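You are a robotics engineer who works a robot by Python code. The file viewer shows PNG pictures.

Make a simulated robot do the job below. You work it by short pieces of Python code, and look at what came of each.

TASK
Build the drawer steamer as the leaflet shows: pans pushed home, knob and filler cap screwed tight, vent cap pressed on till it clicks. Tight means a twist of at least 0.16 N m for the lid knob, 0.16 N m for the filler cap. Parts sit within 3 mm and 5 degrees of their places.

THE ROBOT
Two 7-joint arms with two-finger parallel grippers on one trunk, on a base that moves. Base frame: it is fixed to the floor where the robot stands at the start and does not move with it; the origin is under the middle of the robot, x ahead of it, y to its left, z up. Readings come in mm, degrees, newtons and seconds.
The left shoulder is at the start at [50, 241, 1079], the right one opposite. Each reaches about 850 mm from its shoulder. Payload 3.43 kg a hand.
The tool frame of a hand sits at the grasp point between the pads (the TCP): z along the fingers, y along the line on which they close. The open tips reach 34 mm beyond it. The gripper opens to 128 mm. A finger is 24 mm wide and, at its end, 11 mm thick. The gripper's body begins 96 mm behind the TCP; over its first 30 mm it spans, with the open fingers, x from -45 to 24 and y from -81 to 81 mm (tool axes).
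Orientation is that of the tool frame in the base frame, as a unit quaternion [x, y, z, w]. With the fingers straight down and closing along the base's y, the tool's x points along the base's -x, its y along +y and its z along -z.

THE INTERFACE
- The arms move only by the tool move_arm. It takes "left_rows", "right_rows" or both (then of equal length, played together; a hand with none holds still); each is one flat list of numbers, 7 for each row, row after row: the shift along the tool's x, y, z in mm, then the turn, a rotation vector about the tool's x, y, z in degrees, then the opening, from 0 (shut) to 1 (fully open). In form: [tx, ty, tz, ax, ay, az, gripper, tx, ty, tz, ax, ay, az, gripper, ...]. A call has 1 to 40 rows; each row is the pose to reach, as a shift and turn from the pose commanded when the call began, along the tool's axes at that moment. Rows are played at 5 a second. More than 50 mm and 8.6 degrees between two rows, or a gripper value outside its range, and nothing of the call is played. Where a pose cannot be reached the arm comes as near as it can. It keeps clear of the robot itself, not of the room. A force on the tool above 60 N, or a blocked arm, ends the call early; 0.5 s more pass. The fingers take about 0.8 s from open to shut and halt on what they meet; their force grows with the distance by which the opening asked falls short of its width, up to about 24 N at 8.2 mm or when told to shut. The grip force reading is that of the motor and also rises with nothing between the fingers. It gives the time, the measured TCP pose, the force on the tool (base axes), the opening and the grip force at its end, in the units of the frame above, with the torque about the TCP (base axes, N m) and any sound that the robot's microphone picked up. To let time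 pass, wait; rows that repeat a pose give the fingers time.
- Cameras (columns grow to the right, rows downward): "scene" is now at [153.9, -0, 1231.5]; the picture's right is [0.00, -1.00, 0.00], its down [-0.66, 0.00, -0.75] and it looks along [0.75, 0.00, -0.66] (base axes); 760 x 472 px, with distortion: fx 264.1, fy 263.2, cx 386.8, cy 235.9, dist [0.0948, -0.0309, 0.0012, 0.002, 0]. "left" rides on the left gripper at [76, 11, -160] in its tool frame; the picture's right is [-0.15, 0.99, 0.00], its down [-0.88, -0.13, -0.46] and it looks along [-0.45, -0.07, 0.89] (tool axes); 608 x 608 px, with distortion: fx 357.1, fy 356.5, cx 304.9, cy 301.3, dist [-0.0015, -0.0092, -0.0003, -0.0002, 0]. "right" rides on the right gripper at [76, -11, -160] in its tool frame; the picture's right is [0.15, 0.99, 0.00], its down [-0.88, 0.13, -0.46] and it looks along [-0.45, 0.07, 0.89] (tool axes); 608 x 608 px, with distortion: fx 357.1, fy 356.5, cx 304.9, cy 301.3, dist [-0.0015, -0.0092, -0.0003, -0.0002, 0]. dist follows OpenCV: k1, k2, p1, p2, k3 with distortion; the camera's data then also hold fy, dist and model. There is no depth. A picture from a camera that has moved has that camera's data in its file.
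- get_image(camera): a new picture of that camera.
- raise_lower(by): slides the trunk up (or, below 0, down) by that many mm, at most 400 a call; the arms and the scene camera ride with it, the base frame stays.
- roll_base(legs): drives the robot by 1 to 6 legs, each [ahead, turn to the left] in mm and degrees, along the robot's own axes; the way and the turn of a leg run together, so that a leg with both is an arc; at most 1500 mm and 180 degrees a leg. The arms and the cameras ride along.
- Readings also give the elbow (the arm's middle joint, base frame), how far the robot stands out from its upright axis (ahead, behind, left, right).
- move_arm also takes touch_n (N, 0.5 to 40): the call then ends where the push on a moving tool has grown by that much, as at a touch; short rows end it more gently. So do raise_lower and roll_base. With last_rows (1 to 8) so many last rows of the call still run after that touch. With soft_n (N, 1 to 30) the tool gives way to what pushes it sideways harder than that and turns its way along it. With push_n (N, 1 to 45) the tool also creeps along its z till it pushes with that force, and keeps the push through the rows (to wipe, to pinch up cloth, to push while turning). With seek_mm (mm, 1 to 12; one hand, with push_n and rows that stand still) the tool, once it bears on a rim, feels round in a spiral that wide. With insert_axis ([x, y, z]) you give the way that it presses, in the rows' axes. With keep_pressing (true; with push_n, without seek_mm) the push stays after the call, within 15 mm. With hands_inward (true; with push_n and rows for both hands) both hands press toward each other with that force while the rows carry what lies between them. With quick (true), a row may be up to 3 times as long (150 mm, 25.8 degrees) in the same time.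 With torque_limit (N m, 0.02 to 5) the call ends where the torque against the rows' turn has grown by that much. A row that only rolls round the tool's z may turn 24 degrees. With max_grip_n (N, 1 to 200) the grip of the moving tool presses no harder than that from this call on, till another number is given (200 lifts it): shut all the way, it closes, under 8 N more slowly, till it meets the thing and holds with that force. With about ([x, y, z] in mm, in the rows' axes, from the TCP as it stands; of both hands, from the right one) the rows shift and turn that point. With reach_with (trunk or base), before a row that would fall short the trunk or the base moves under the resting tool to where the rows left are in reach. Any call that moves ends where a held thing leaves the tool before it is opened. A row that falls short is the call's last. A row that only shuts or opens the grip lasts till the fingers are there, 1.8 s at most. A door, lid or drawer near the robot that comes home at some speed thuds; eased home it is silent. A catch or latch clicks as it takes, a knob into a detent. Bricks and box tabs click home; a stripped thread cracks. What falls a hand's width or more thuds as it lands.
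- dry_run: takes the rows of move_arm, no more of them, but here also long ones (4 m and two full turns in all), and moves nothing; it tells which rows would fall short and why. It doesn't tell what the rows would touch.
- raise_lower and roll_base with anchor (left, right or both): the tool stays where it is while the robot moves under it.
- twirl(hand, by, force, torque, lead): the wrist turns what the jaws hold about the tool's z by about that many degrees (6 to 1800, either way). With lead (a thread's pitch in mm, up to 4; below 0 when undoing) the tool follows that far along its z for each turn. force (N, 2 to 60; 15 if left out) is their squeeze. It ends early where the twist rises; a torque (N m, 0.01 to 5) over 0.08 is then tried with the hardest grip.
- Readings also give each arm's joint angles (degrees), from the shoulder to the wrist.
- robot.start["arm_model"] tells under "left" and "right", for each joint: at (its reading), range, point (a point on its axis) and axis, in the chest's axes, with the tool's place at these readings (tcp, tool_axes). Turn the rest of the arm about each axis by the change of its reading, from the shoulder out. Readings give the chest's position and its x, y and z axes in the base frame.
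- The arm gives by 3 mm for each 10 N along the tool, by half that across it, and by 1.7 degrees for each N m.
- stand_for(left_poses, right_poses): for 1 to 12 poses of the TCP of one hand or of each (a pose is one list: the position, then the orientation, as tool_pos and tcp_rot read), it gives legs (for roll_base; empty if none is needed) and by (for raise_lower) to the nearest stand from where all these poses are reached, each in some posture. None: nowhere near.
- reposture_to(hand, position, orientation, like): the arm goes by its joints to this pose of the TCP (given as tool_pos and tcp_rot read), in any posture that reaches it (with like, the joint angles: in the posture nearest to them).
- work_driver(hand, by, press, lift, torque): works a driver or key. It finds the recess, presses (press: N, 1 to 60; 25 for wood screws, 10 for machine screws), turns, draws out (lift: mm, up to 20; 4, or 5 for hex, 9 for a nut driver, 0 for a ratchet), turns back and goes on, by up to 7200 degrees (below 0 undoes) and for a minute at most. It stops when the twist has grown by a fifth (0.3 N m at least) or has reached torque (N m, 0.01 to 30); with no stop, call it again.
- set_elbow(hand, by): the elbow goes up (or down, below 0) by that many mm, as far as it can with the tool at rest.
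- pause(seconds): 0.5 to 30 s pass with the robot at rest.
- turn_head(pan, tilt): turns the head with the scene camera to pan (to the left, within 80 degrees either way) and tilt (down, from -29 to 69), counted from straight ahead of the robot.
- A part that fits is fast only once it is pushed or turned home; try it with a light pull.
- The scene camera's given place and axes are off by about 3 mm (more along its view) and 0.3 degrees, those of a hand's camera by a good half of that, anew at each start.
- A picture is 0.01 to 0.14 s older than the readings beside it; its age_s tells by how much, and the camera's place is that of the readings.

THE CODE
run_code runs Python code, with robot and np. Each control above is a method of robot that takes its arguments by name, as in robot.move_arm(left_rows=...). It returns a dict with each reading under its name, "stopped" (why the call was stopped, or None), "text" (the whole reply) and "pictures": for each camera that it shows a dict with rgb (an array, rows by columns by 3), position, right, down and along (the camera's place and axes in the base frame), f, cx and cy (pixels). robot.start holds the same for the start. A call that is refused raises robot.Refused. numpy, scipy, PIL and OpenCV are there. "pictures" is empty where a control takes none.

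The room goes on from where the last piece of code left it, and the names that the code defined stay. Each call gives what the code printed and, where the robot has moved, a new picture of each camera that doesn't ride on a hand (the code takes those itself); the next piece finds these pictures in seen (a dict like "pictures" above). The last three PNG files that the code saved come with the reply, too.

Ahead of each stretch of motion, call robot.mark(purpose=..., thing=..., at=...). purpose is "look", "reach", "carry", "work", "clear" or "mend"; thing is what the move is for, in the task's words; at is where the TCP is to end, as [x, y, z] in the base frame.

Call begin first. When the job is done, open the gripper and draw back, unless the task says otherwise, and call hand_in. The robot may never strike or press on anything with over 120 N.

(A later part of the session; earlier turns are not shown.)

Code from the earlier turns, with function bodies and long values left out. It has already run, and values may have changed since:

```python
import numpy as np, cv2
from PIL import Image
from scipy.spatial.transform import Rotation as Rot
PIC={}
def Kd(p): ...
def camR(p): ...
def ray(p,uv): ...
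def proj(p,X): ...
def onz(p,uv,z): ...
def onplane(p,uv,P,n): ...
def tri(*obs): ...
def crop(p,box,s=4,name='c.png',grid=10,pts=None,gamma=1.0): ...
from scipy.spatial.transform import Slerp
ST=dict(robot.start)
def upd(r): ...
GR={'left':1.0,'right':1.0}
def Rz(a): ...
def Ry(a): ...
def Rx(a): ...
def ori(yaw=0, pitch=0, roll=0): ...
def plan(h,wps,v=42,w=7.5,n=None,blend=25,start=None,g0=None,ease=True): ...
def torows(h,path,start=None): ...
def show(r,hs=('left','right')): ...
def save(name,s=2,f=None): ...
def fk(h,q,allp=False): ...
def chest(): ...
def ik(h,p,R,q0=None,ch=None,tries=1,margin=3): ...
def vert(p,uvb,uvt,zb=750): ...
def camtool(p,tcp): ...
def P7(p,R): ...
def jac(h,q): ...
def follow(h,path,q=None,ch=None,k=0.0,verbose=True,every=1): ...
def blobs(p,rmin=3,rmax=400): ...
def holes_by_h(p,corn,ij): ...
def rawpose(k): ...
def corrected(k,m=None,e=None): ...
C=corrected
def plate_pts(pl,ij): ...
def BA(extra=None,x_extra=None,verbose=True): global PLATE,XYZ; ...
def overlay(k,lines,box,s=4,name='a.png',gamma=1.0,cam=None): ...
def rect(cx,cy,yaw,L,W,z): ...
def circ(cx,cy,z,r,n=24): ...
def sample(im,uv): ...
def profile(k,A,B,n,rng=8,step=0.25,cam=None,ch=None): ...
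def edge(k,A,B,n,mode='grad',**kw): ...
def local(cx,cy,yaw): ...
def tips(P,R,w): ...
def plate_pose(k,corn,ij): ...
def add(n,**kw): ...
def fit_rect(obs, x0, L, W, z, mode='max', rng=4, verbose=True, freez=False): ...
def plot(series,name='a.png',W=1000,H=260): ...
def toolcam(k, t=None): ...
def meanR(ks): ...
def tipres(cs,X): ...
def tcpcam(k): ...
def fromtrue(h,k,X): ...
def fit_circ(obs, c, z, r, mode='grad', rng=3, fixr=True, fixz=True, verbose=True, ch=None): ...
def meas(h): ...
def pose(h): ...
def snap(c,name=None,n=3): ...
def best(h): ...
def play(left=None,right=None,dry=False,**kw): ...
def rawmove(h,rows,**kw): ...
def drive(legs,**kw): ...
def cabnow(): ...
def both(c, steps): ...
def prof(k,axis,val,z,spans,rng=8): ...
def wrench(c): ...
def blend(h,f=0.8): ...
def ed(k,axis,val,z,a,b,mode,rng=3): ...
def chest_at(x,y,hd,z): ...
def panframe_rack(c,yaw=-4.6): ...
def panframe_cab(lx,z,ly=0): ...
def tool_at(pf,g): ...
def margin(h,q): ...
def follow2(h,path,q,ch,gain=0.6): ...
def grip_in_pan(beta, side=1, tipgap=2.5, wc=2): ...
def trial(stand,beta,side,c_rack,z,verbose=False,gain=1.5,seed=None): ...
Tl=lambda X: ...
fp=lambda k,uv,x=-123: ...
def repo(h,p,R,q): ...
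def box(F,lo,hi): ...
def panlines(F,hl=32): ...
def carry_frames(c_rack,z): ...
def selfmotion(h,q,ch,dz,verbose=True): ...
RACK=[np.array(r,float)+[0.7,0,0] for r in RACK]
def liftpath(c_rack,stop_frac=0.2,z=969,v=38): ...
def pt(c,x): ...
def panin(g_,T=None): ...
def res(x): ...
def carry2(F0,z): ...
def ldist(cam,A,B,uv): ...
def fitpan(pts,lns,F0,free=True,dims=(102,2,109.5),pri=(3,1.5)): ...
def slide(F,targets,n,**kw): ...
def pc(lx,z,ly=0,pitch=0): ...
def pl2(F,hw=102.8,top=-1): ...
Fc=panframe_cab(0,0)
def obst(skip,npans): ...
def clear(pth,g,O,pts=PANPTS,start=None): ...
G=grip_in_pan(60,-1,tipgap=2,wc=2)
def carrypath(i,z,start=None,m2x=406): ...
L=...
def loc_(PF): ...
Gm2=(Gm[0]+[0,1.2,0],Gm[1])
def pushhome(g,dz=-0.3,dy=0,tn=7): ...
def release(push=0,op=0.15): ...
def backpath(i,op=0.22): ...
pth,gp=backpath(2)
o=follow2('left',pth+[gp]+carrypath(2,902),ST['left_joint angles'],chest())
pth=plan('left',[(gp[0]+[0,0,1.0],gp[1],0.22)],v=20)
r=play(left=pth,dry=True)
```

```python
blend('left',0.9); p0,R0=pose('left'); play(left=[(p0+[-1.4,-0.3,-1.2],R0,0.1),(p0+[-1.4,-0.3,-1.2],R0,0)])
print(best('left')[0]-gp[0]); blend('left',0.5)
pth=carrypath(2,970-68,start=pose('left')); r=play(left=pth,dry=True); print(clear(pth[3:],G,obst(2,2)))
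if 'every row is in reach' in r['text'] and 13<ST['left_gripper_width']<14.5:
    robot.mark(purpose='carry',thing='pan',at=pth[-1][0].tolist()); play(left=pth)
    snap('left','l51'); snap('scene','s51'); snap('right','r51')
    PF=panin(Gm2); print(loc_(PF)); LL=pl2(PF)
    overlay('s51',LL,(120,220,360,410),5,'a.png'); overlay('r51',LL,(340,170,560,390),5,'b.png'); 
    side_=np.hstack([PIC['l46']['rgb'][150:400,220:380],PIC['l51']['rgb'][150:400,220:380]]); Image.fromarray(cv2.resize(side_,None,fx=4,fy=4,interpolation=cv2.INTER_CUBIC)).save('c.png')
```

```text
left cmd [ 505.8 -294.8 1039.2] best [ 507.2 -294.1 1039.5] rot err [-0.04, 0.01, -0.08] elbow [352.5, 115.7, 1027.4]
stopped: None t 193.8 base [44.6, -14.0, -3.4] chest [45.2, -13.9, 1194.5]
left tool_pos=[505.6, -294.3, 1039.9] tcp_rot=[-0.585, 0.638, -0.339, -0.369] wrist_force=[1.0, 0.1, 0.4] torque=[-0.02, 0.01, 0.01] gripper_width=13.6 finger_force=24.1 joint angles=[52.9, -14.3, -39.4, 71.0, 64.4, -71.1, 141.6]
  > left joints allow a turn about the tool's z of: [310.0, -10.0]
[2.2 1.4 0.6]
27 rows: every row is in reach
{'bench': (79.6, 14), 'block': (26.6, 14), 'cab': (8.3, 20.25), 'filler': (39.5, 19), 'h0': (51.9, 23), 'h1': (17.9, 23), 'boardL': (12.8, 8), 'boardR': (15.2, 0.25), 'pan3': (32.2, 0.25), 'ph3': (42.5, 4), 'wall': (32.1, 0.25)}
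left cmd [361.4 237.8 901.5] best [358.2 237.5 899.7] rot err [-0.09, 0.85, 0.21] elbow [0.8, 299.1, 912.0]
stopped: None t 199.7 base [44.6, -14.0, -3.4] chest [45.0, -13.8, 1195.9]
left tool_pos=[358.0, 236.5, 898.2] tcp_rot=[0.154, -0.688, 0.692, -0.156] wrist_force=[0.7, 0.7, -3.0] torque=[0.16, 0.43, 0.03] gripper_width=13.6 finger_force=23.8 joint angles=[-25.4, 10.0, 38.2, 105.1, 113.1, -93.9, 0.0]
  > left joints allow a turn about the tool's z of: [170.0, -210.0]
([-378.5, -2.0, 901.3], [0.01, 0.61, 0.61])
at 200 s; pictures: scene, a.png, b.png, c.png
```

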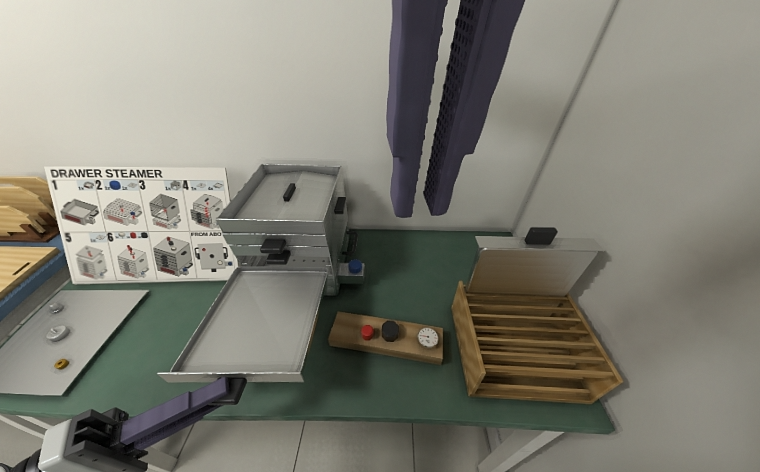

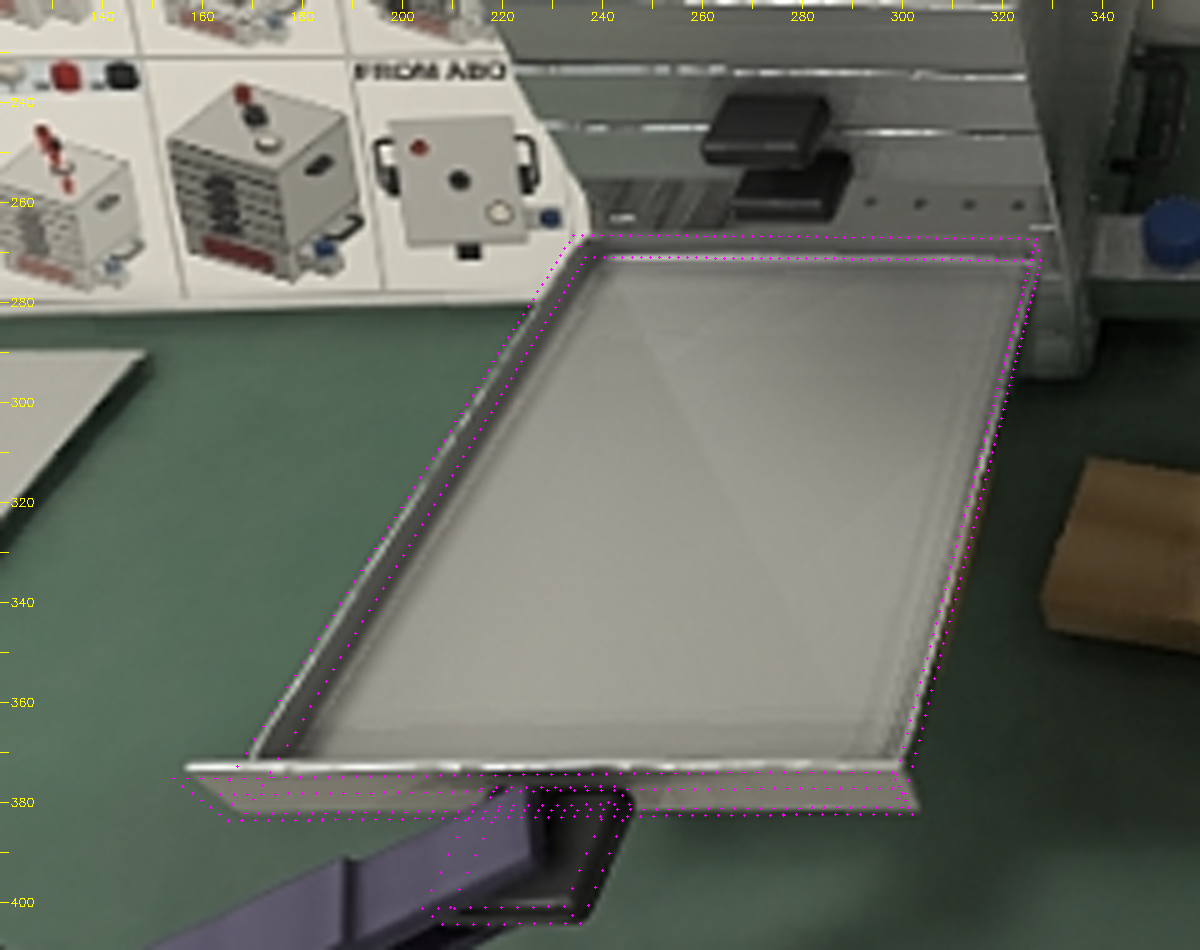

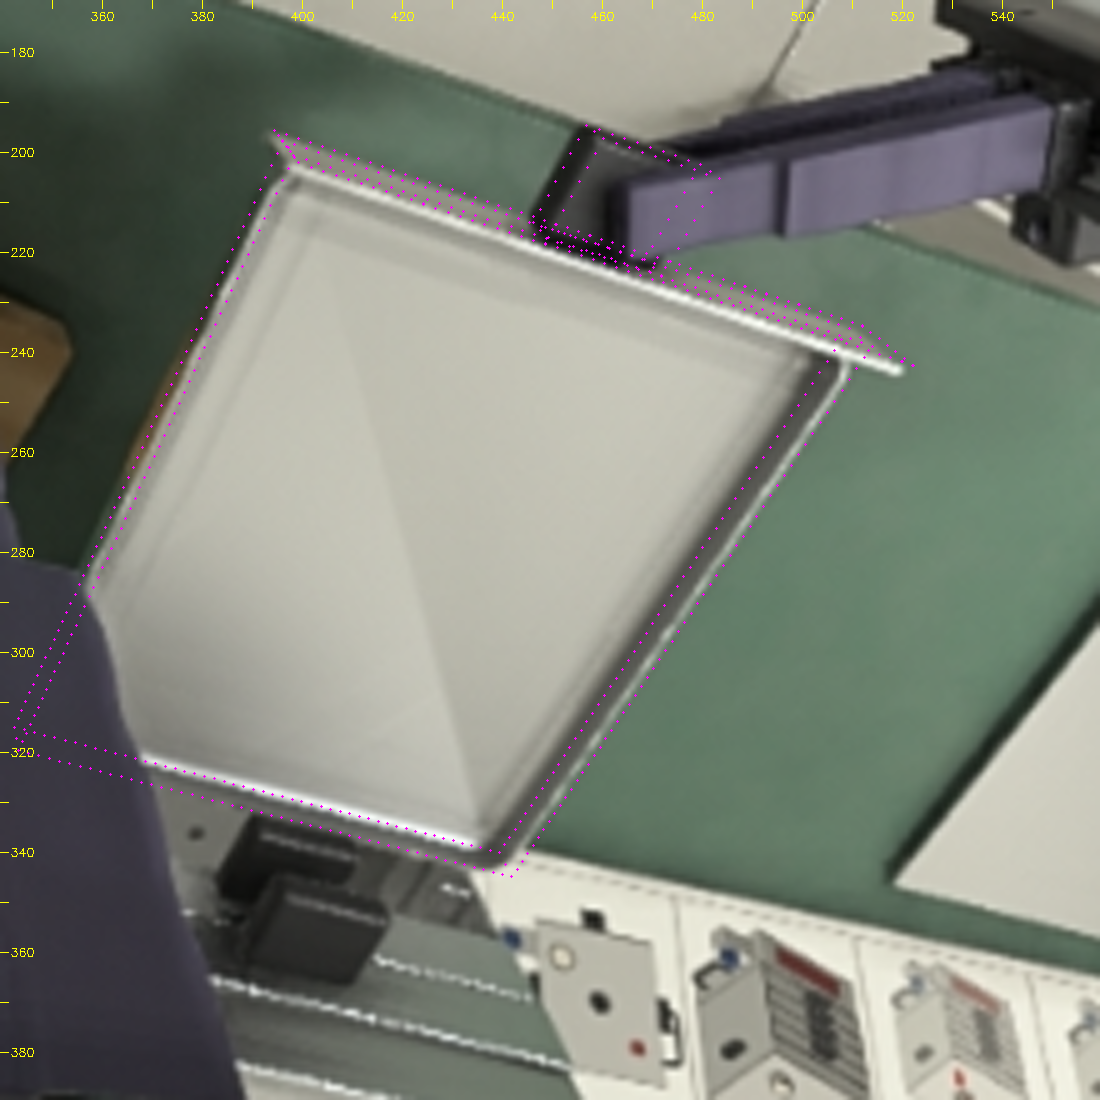

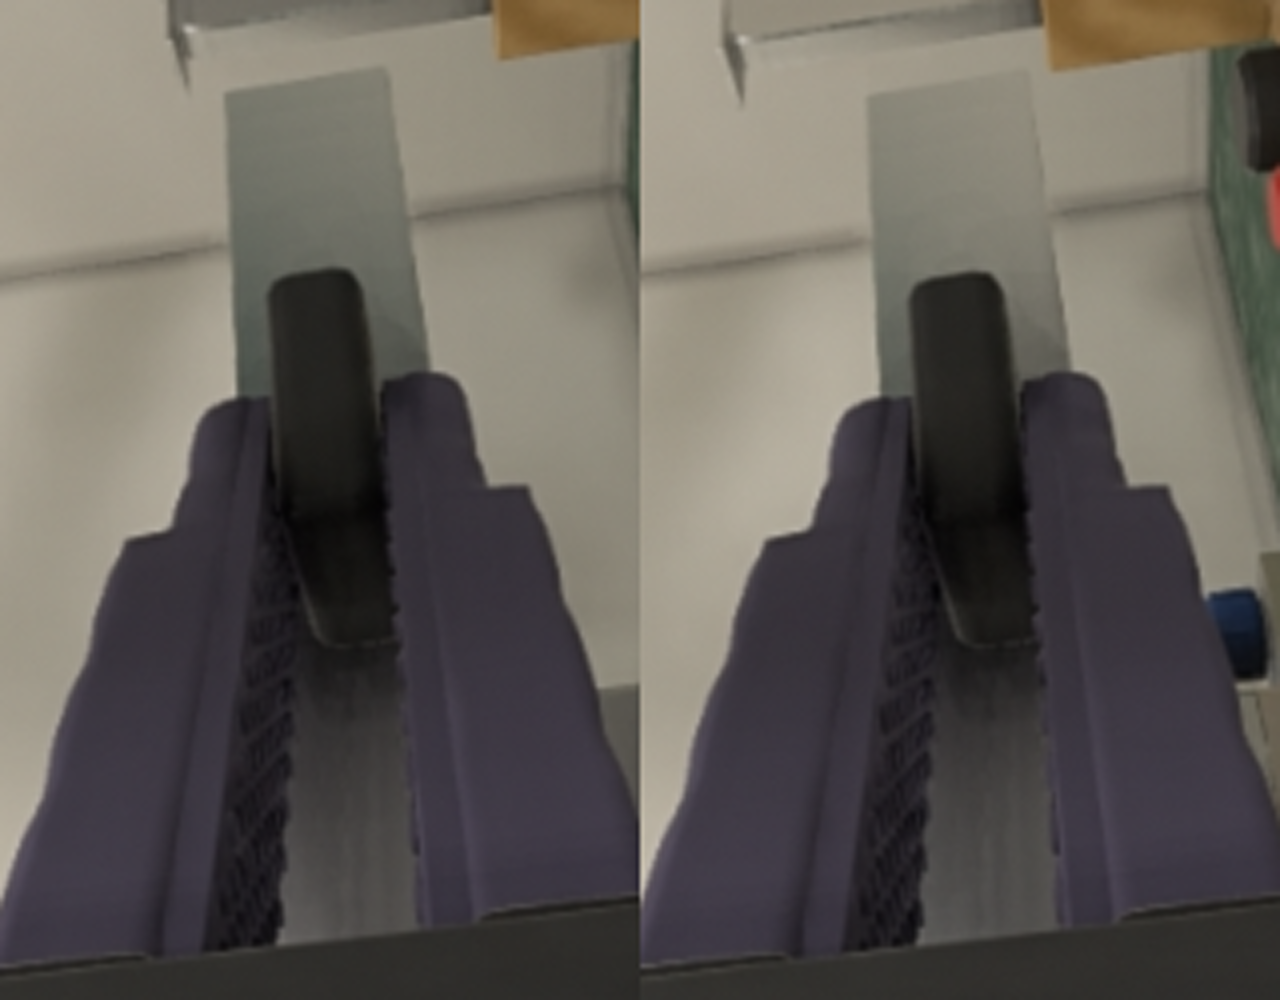

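```python
def pcy(lx,z,ly,pitch,yaw): f=pc(lx,z,ly,pitch); return f[0],f[1]*Rz(yaw)
Gm3=(Gm2[0]+[-1.5,0,0],Gm2[1]); PF=panin(Gm3)
robot.mark(purpose='work',thing='pan',at=tool_at(pc(-125,897.7),Gm3)[0].tolist())
r=slide(PF,[pcy(-367,903,-0.3,0.1,0.35),pcy(-338,903.3,-0.2,0.1,0.35)],4,touch_n=3,ease=False)
PF=panin(Gm3); print(loc_(PF))
snap('scene','s52'); snap('right','r52'); LL=pl2(PF); overlay('s52',LL,(190,220,350,310),8,'a.png'); overlay('r52',LL,(370,310,480,400),10,'b.png')
```

```text
4 rows: every row is in reach
left cmd [400.5 236.4 903.3] best [399.2 233.7 902.2] rot err [0.07, -0.01, 0.46] elbow [33.7, 302.5, 905.1]
stopped: None t 201.7 base [44.6, -14.0, -3.4] chest [45.0, -13.8, 1195.9]
left tool_pos=[398.7, 233.6, 901.3] tcp_rot=[0.146, -0.687, 0.693, -0.164] wrist_force=[0.2, 0.4, -3.1] torque=[0.12, 0.42, -0.03] gripper_width=13.6 finger_force=24.0 joint angles=[-19.0, 12.1, 35.1, 101.4, 111.2, -91.7, 0.5]
  > left joints allow a turn about the tool's z of: [170.0, -200.0]
([-335.9, -2.3, 904.3], [0.24, -0.75, 0.6])
at 202 s; pictures: scene, a.png, b.png
```

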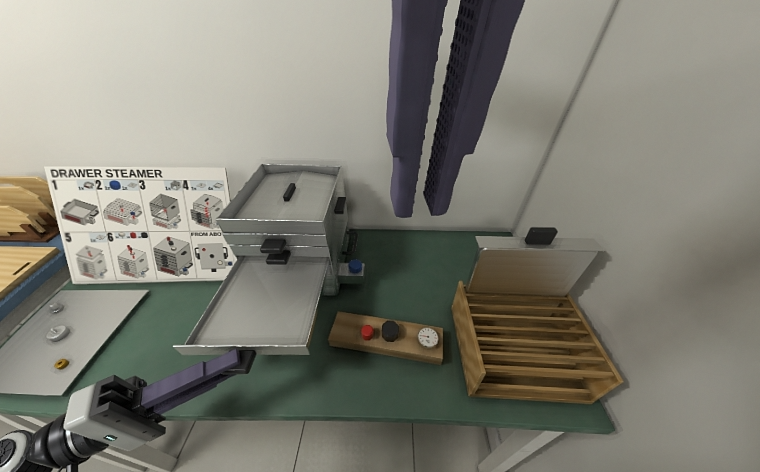

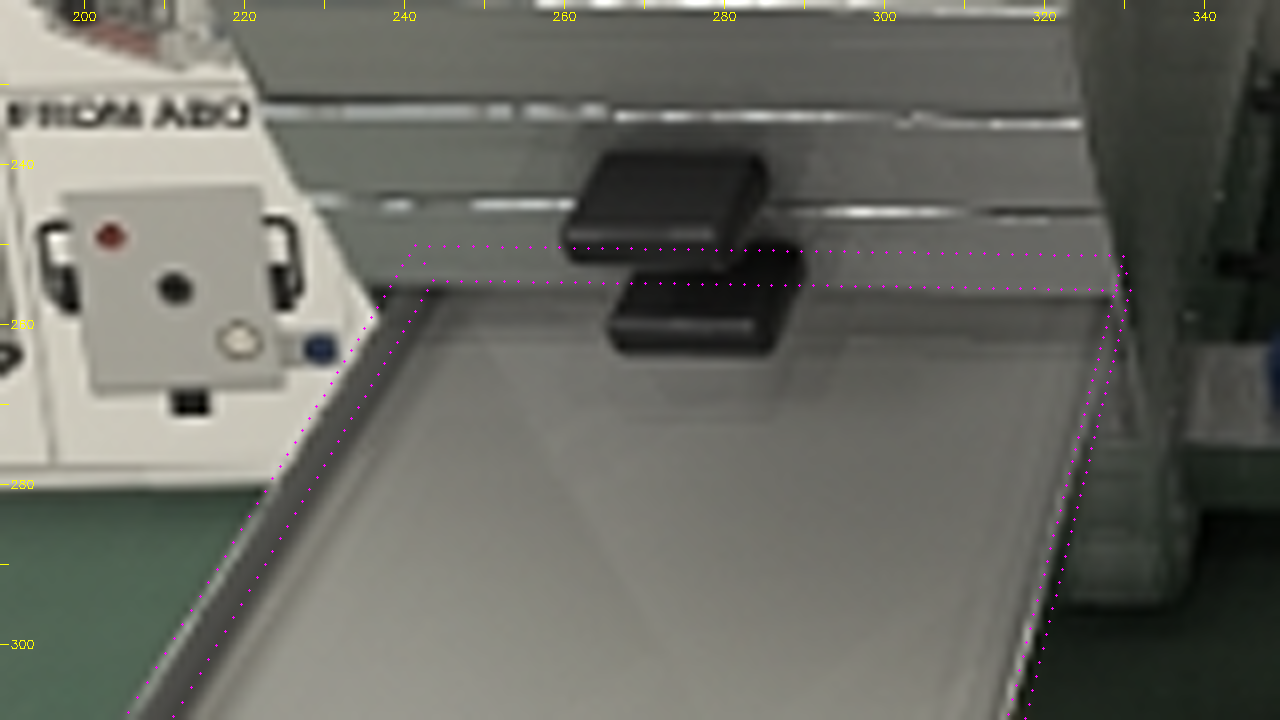

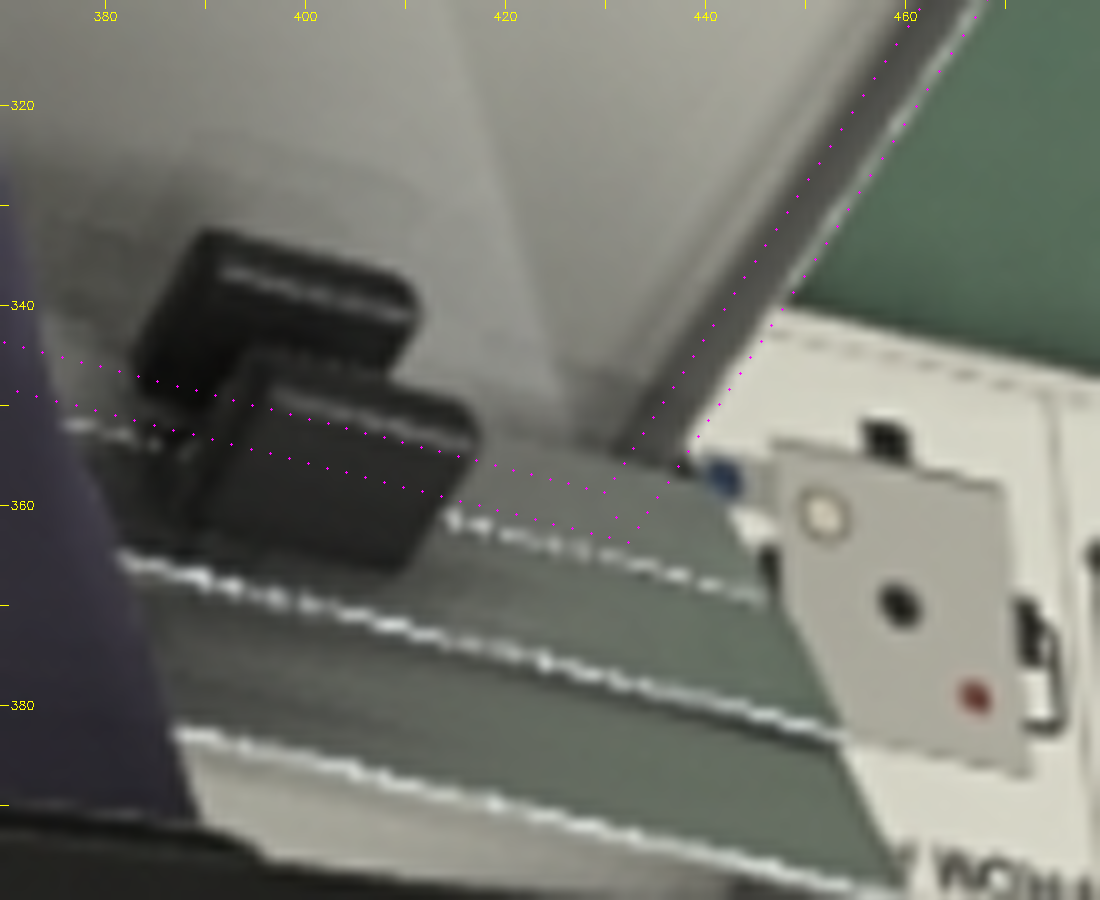

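```python
r=slide(PF,[pcy(-166,897.5,-0.8,0.0,0.1)],9); PF=panin(Gm3); l=loc_(PF); print(l)
f=np.array(ST['left_wrist_force'])
if abs(l[0][2]-898)<2.5 and np.abs(f[:2]).max()<4: r=pushhome(Gm3,dz=float(np.clip(0.6*(897.9-l[0][2]),-1.5,1)))
snap('scene','s53'); snap('left','l53'); crop('s53',(170,200,350,300),7,'a.png'); crop('l53',(150,130,450,430),4,'b.png')
```

```text
9 rows: every row is in reach
left cmd [570.2 223.7 896.8] best [569.9 222.7 895.8] rot err [0.08, -0.37, -0.03] elbow [194.1, 320.9, 913.3]
stopped: None t 206.4 base [44.5, -14.0, -3.4] chest [44.6, -14.0, 1195.6]
left tool_pos=[569.9, 222.6, 894.2] tcp_rot=[0.143, -0.688, 0.694, -0.156] wrist_force=[0.0, -0.2, 1.2] torque=[0.35, 0.04, 0.03] gripper_width=13.6 finger_force=23.8 joint angles=[12.1, 18.4, 21.4, 70.8, 103.1, -87.6, -1.9]
  > left joints allow a turn about the tool's z of: [170.0, -180.0]
([-165.3, 0.7, 897.7], [0.03, -0.35, -0.39])
left cmd [604.6 220.8 896.9] best [604.7 221.  895.7] rot err [0.06, -0.17, -0.07] elbow [230.2, 322.4, 925.5]
stopped: stopped in row 6 (left hand): the force on the tool changed by as much as was asked; the commanded pose now lies on the row's line, as far along as the tool got t 209.0 base [44.6, -14.0, -3.4] chest [44.8, -14.0, 1195.5]
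left tool_pos=[604.4, 221.1, 895.1] tcp_rot=[0.144, -0.688, 0.694, -0.154] wrist_force=[0.7, -0.6, 1.7] torque=[0.32, 0.19, -0.01] gripper_width=13.6 finger_force=24.2 joint angles=[19.2, 18.9, 18.9, 62.1, 101.4, -87.2, -3.9]
  > left joints allow a turn about the tool's z of: [160.0, -180.0]
  > stopped in row 6 (left hand): the force on the tool changed by as much as was asked; the commanded pose now lies on the row's line, as far along as the tool got
([-130.5, 1.9, 897.6], [0.0, -0.16, -0.43])
at 209 s; pictures: scene, a.png, b.png
```

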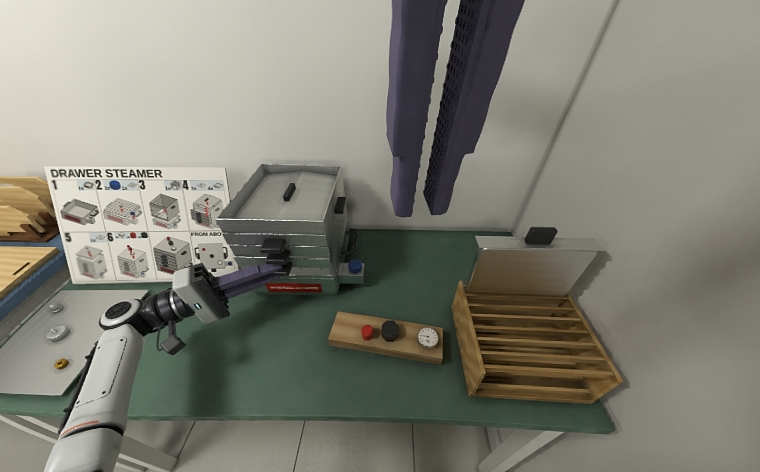

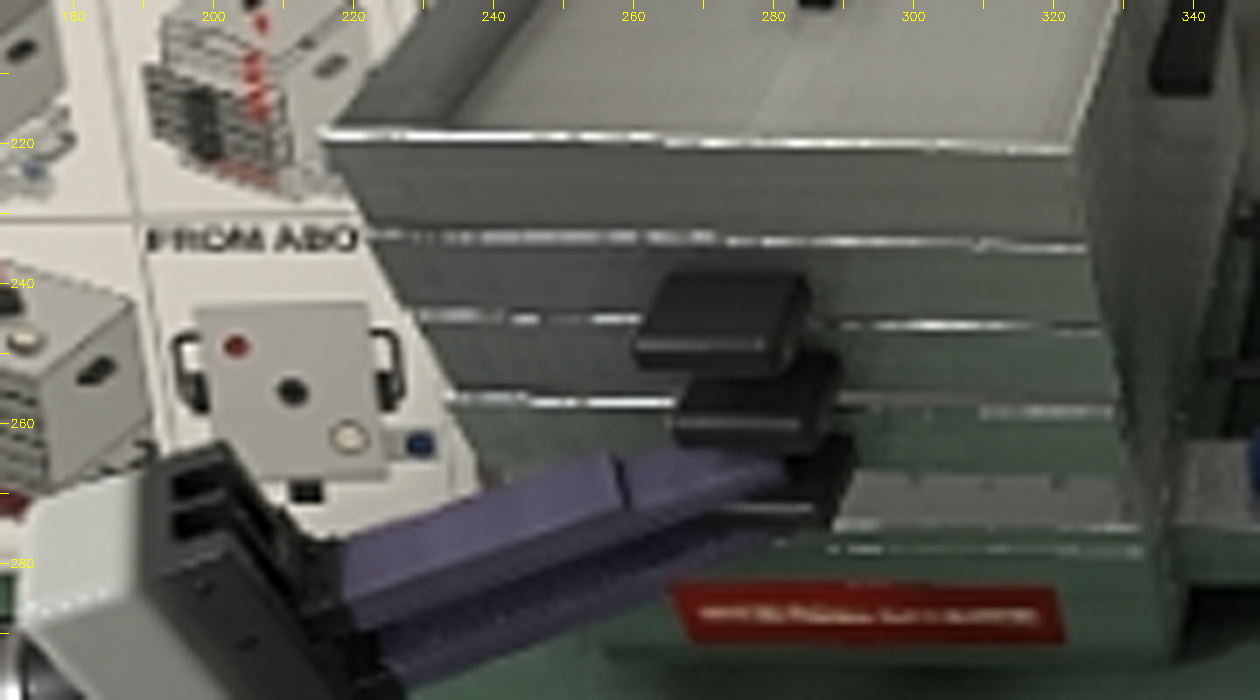

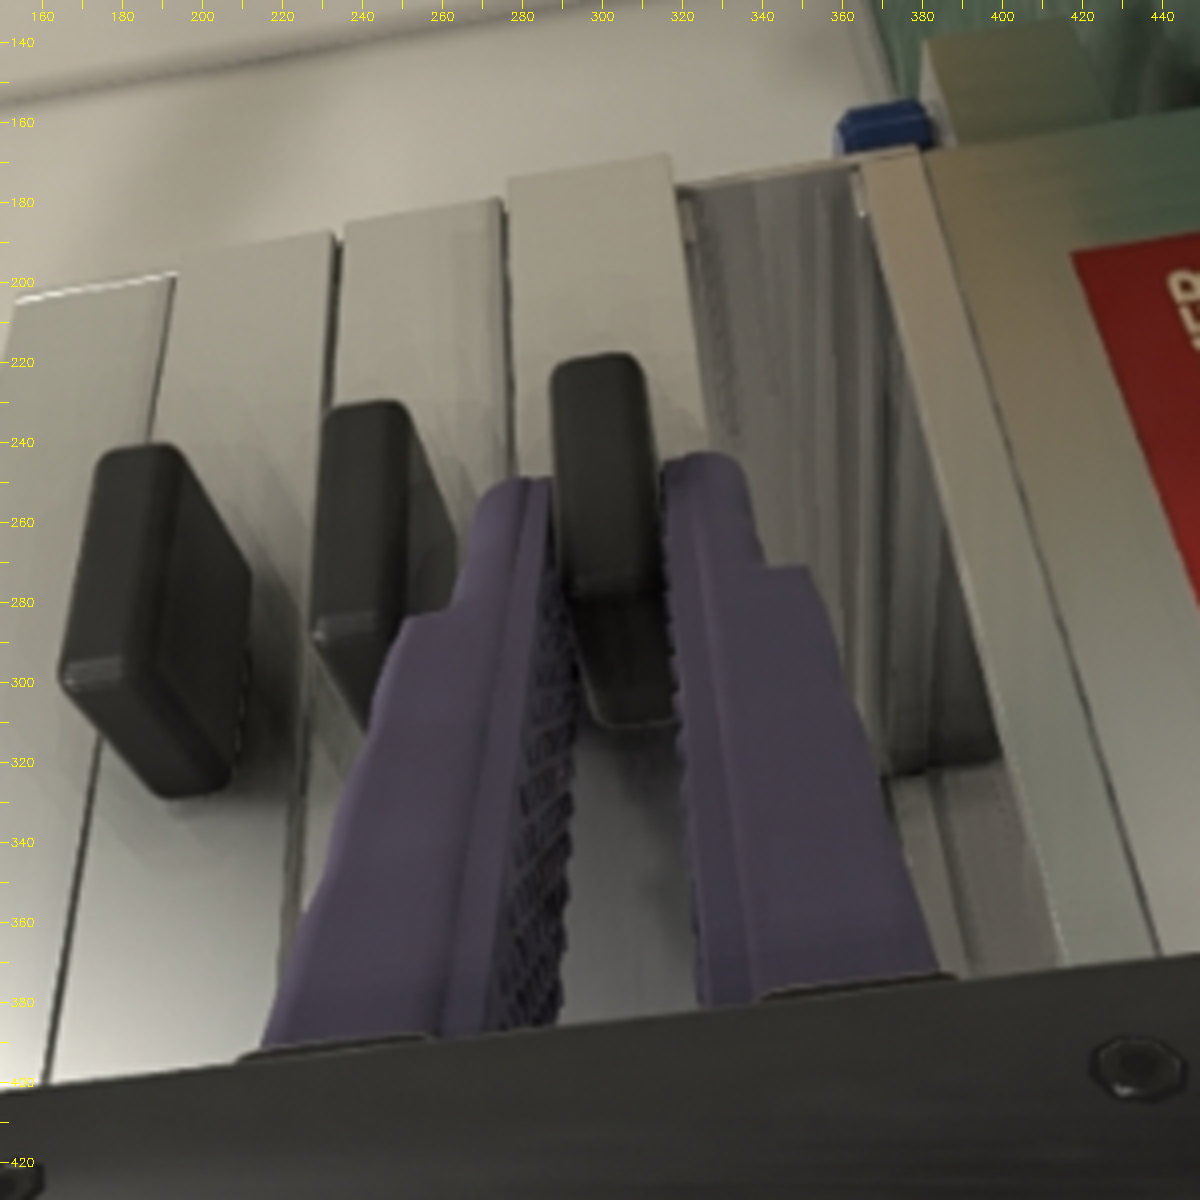

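```python
p0,R0=pose('left'); r=play(left=[(p0+Fc[1].apply([d,-d*0.25,0.3]),R0,0) for d in(2,3.4,4.2)]); print(loc_(panin(Gm3)))
snap('left','l54'); crop('l54',(150,130,450,430),4,'b.png')
```

```text
left cmd [608.7 219.4 897.2] best [607.9 220.  896.2] rot err [0.04, -0.0, 0.1] elbow [235.0, 318.7, 927.2]
stopped: None t 212.6 base [44.5, -14.0, -3.4] chest [44.0, -14.3, 1196.7]
left tool_pos=[607.6, 218.8, 894.6] tcp_rot=[0.145, -0.688, 0.694, -0.154] wrist_force=[-4.4, -0.1, 0.1] torque=[0.37, 0.32, 0.27] gripper_width=13.8 finger_force=24.6 joint angles=[19.8, 18.9, 18.7, 61.5, 101.1, -86.9, -3.8]
  > left joints allow a turn about the tool's z of: [160.0, -180.0]
([-127.1, 1.2, 898.0], [-0.03, 0.01, -0.25])
at 213 s; pictures: scene, b.png
```

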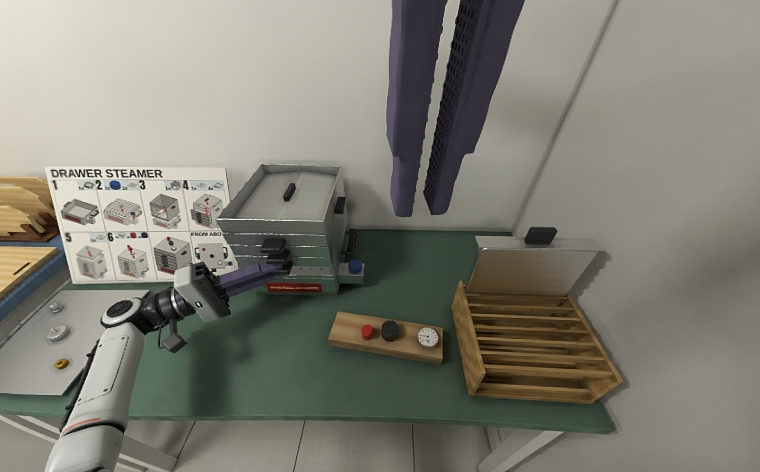

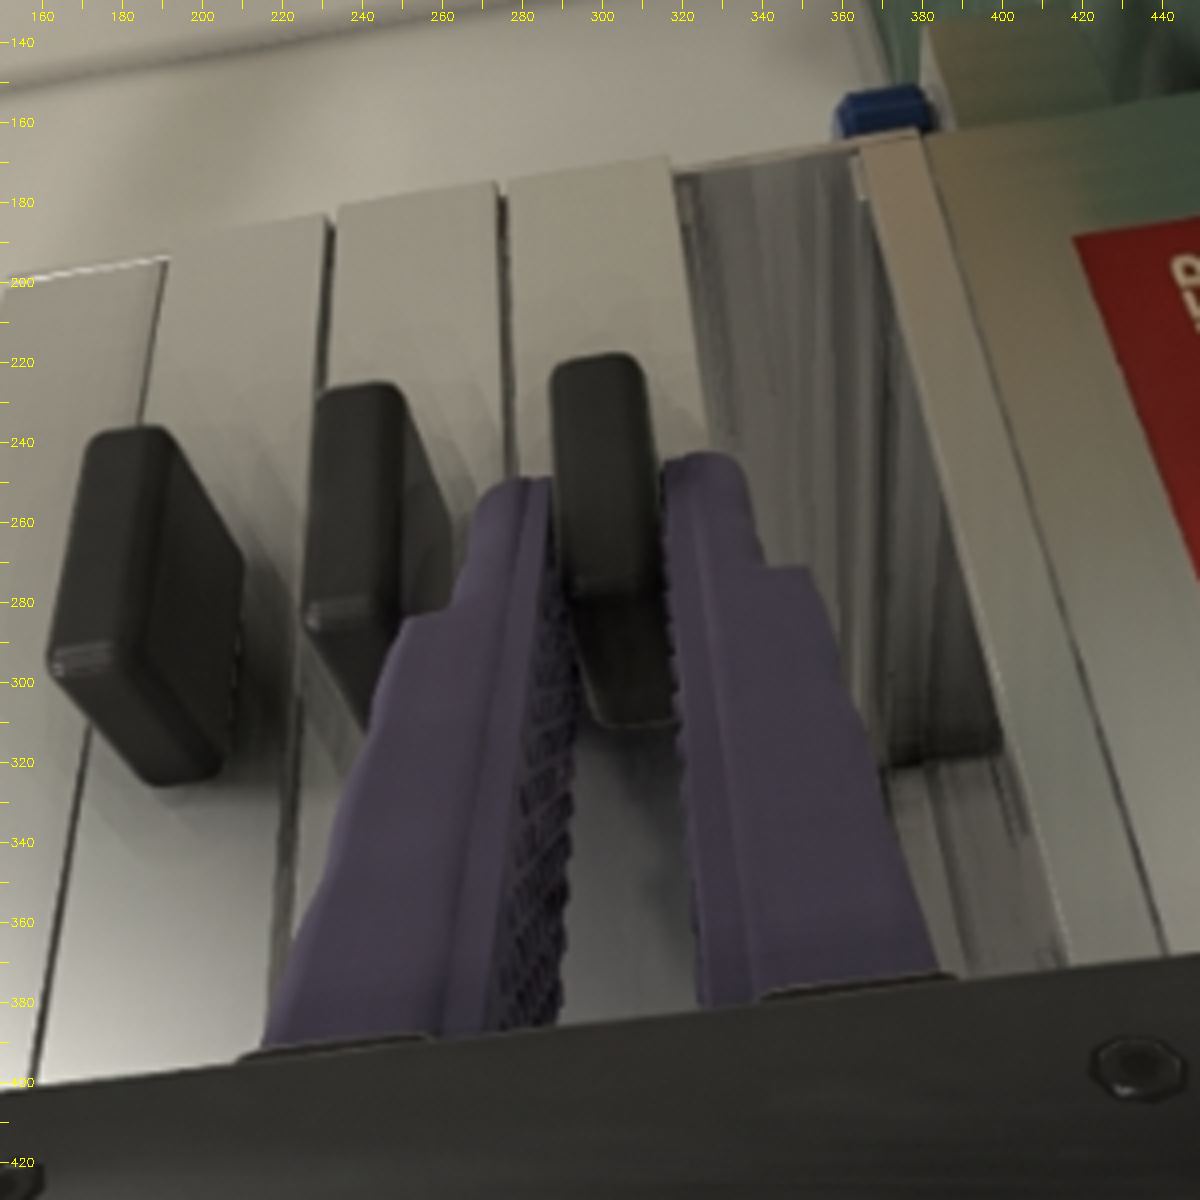

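```python
release(); blend('left',0.5)
def backpath(i,op=0.22):
    p0,R0=pose('left'); dx=Fc[1].apply([1,0,0]); dy=Fc[1].apply([0,1,0]); gp=tool_at(panframe_rack(RACK[i],-4.7),G)
    a=p0-dx*66+dy*12; hov=gp[0]+Rz(-4.7).apply([-1,38,32]); sl=Slerp([0,1],Rot.concatenate([R0,gp[1]]))
    m=np.array([min(a[0]-25,gp[0][0]+25),-70,1085])
    return plan('left',[(a,R0,GR['left']),(m,sl(0.85),op),(hov,gp[1],op)],v=42,w=7.5,blend=15),gp
pth,gp=backpath(3); r=play(left=pth+[(gp[0],gp[1],0.22)],dry=True)
o=follow2('left',pth+[gp]+carrypath(3,868),ST['left_joint angles'],chest()); print(np.min([margin('left',a[0]) for a in o],0).round(),max(a[2] for a in o))
if 'every row is in reach' in r['text']:
    robot.mark(purpose='reach',thing='pan',at=gp[0].tolist()); play(left=pth)
snap('left','l55'); snap('scene','s55')
overlay('l55',L,(150,130,450,430),4,'a.png'); crop('s55',(200,200,350,300),7,'b.png')
```

```text
left cmd [608.7 219.4 897.2] best [608.4 220.  895.9] rot err [0.19, 0.12, 0.16] elbow [232.5, 325.4, 927.0]
stopped: None t 214.3 base [44.6, -14.0, -3.4] chest [44.5, -14.2, 1196.7]
left tool_pos=[607.6, 218.8, 894.6] tcp_rot=[0.146, -0.689, 0.693, -0.154] wrist_force=[0.6, 0.0, 0.7] torque=[-0.02, -0.03, -0.02] gripper_width=18.7 finger_force=0.1 joint angles=[19.7, 18.9, 18.7, 61.9, 101.1, -86.8, -3.5]
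  > left joints allow a turn about the tool's z of: [160.0, -180.0]
20 rows: every row is in reach
[ 38.   4. 113.   5.  49.  24.  20.] 0.06536935552920695
left cmd [ 556.9 -261.6 1070.9] best [ 560.9 -262.6 1071.7] rot err [-0.14, 0.0, -0.01] elbow [369.4, 117.6, 1061.2]
stopped: None t 218.7 base [44.6, -14.0, -3.4] chest [44.5, -14.1, 1197.2]
left tool_pos=[559.4, -262.7, 1071.0] tcp_rot=[-0.586, 0.636, -0.34, -0.369] wrist_force=[0.3, 0.2, 0.2] torque=[0.01, -0.04, -0.04] gripper_width=28.4 finger_force=0.1 joint angles=[59.5, -14.9, -29.7, 61.7, 66.0, -77.2, 134.4]
  > left joints allow a turn about the tool's z of: [310.0, -30.0]
at 219 s; pictures: scene, a.png, b.png
```

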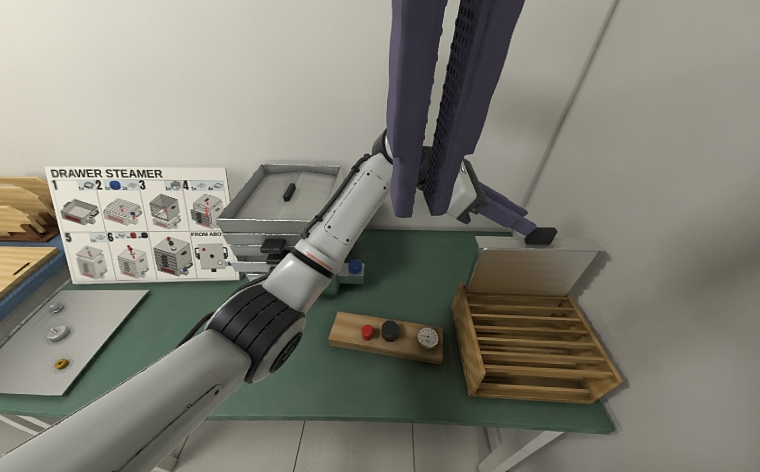

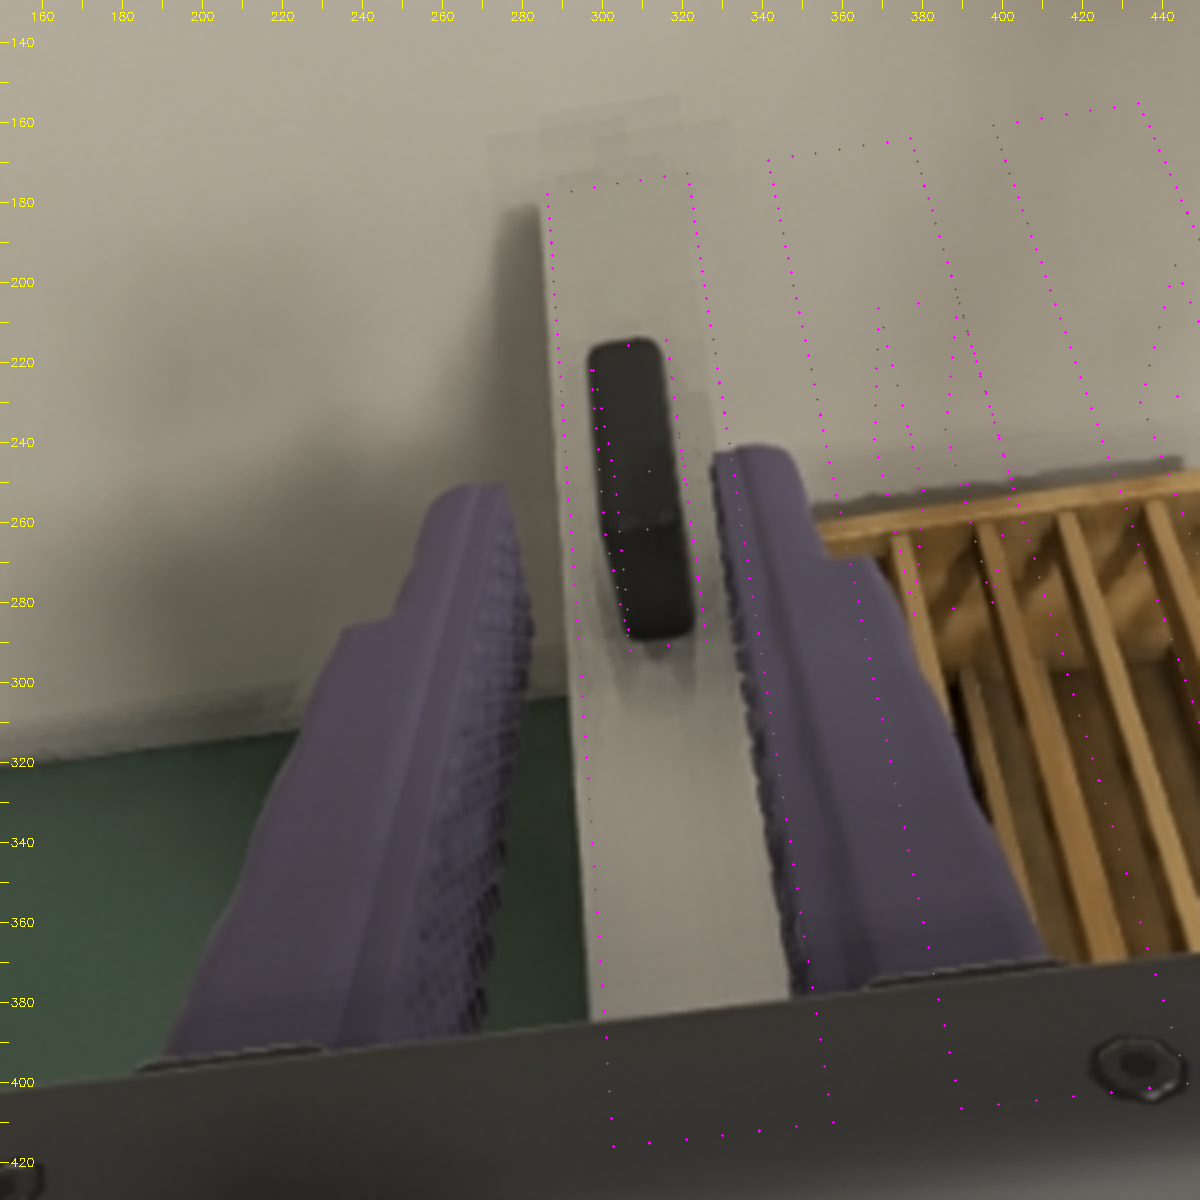

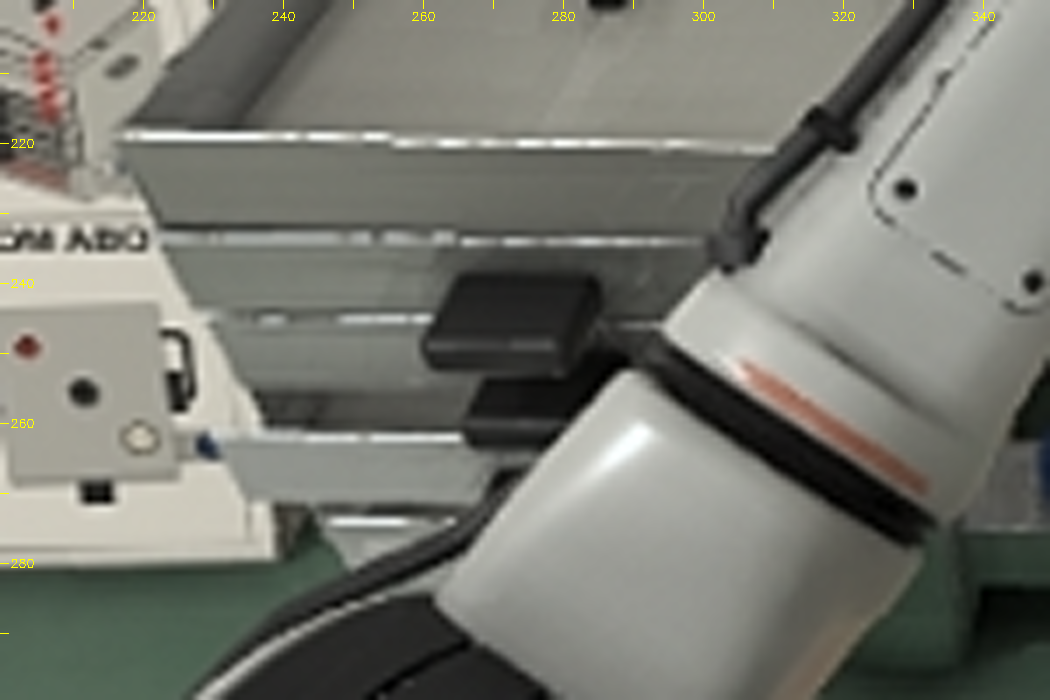

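```python
S55=C('s55'); print([np.round(Fc[1].inv().apply(onz(S55,uv,913.5)-Fc[0]),1) for uv in((235,262),(262,262.4))], [np.round(Fc[1].inv().apply(onz(S55,uv,947.5)-Fc[0]),1) for uv in((240,245),(256,245.2))])
blend('left',0.75)
pth=plan('left',[(gp[0]+[1.5,0,0.8],gp[1],0.22)],v=20)
r=play(left=pth,dry=True)
if 'every row is in reach' in r['text']: play(left=pth)
snap('left','l56'); overlay('l56',L,(200,150,400,400),4,'a.png'); print(best('left')[0]-gp[0])
```

```text
[array([-146.4,   95.3,  913.5]), array([-146.3,   37.2,  913.5])] [array([-127.2,   81. ,  947.5]), array([-126.9,   47.2,  947.5])]
4 rows: every row is in reach
left cmd [ 556.3 -299.5 1039.7] best [ 554.6 -298.4 1041.1] rot err [-0.16, -0.11, 0.03] elbow [370.2, 109.9, 1065.2]
stopped: None t 220.0 base [44.6, -14.0, -3.4] chest [44.9, -13.3, 1195.8]
left tool_pos=[553.6, -299.4, 1041.5] tcp_rot=[-0.586, 0.636, -0.341, -0.368] wrist_force=[0.7, -0.2, 0.3] torque=[0.02, -0.04, 0.01] gripper_width=28.4 finger_force=0.1 joint angles=[61.4, -15.5, -39.4, 55.0, 72.3, -67.6, 132.7]
  > left joints allow a turn about the tool's z of: [300.0, -20.0]
[-0.3  1.1  2.2]
at 220 s; pictures: scene, a.png
```

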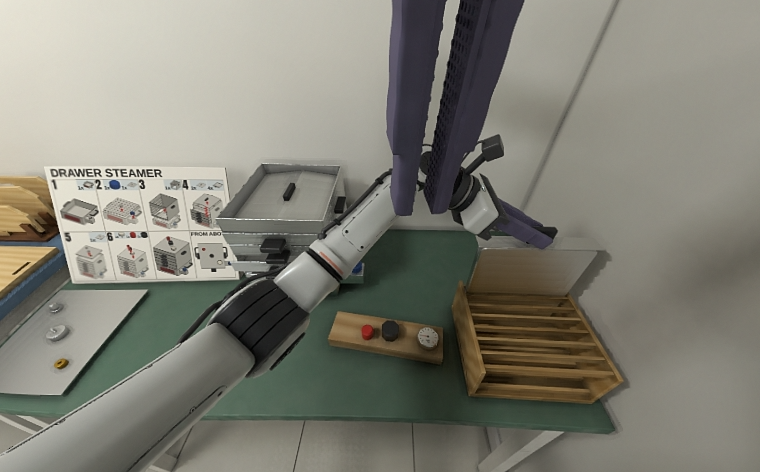

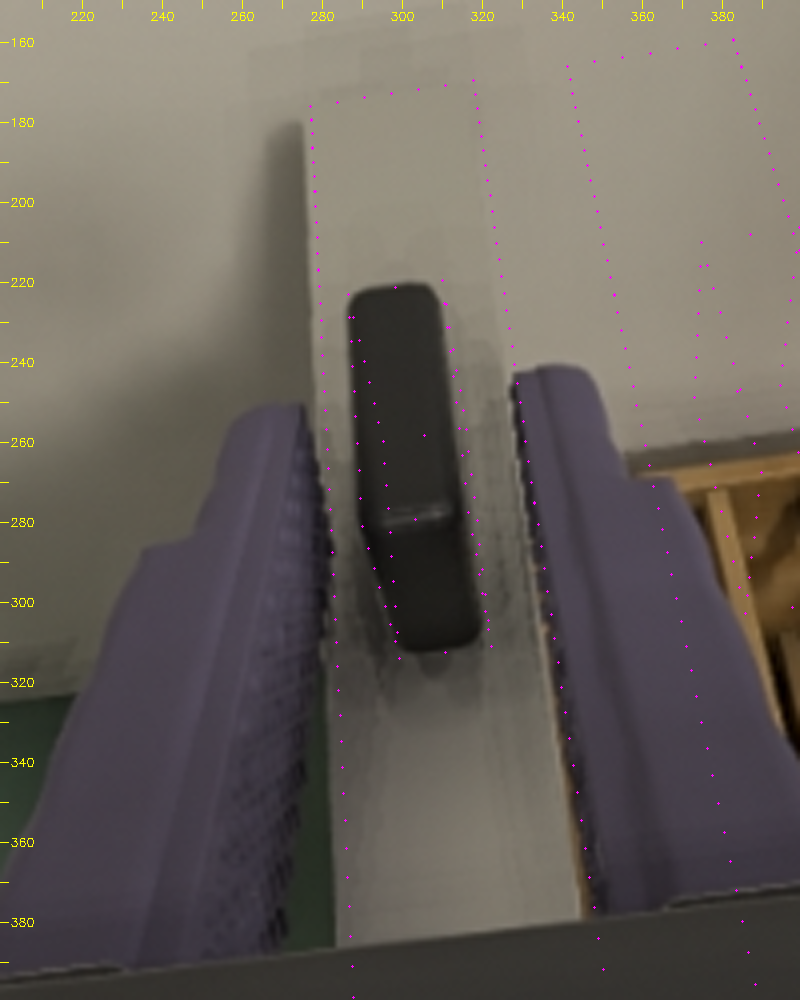

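```python
blend('left',0.9); p0,R0=pose('left'); play(left=[(p0+[0.4,-0.8,-1.8],R0,0.1),(p0+[0.4,-0.8,-1.8],R0,0)])
print(best('left')[0]-gp[0]); blend('left',0.5)
O=obst(3,2); O['p3']=(Fc,(-148,-108,879),(-120,108,915)); O['h3']=(Fc,(-182,-23,890),(-120,23,905))
pth=carrypath(3,869,start=pose('left')); r=play(left=pth,dry=True); cl=clear(pth[3:],G,O); print(cl)
if 'every row is in reach' in r['text'] and 13<ST['left_gripper_width']<14.5 and min(v[0] for v in cl.values())>7:
    robot.mark(purpose='carry',thing='pan',at=pth[-1][0].tolist()); play(left=pth)
    snap('left','l57'); snap('scene','s57'); snap('right','r57')
    PF=panin(Gm3); print(loc_(PF)); LL=pl2(PF)
    overlay('s57',LL,(130,230,370,420),5,'a.png'); overlay('r57',LL,(330,160,550,380),5,'b.png'); 
    side_=np.hstack([PIC['l51']['rgb'][150:400,220:380],PIC['l57']['rgb'][150:400,220:380]]); Image.fromarray(cv2.resize(side_,None,fx=4,fy=4,interpolation=cv2.INTER_CUBIC)).save('c.png')
```

```text
left cmd [ 555.1 -299.3 1039.2] best [ 555.7 -298.9 1038.8] rot err [-0.05, 0.04, -0.0] elbow [370.9, 112.9, 1066.3]
stopped: None t 221.4 base [44.6, -14.0, -3.4] chest [45.0, -13.2, 1195.8]
left tool_pos=[553.1, -299.2, 1039.2] tcp_rot=[-0.586, 0.636, -0.341, -0.369] wrist_force=[0.4, 1.3, 0.5] torque=[0.0, -0.01, -0.03] gripper_width=13.6 finger_force=23.9 joint angles=[61.4, -15.7, -39.3, 54.4, 72.3, -67.6, 132.3]
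  > left joints allow a turn about the tool's z of: [300.0, -10.0]
[ 0.8  0.6 -0.1]
28 rows: every row is in reach
{'bench': (77.7, 17.75), 'block': (26.5, 15.5), 'cab': (8.3, 21.25), 'filler': (28.8, 21.25), 'h0': (84.9, 24), 'h1': (50.9, 24), 'boardL': (12.8, 8.75), 'boardR': (14.6, 0.25), 'wall': (31.4, 0.25), 'p3': (5.9, 24), 'h3': (16.9, 24)}
at 221 s; pictures: scene
```

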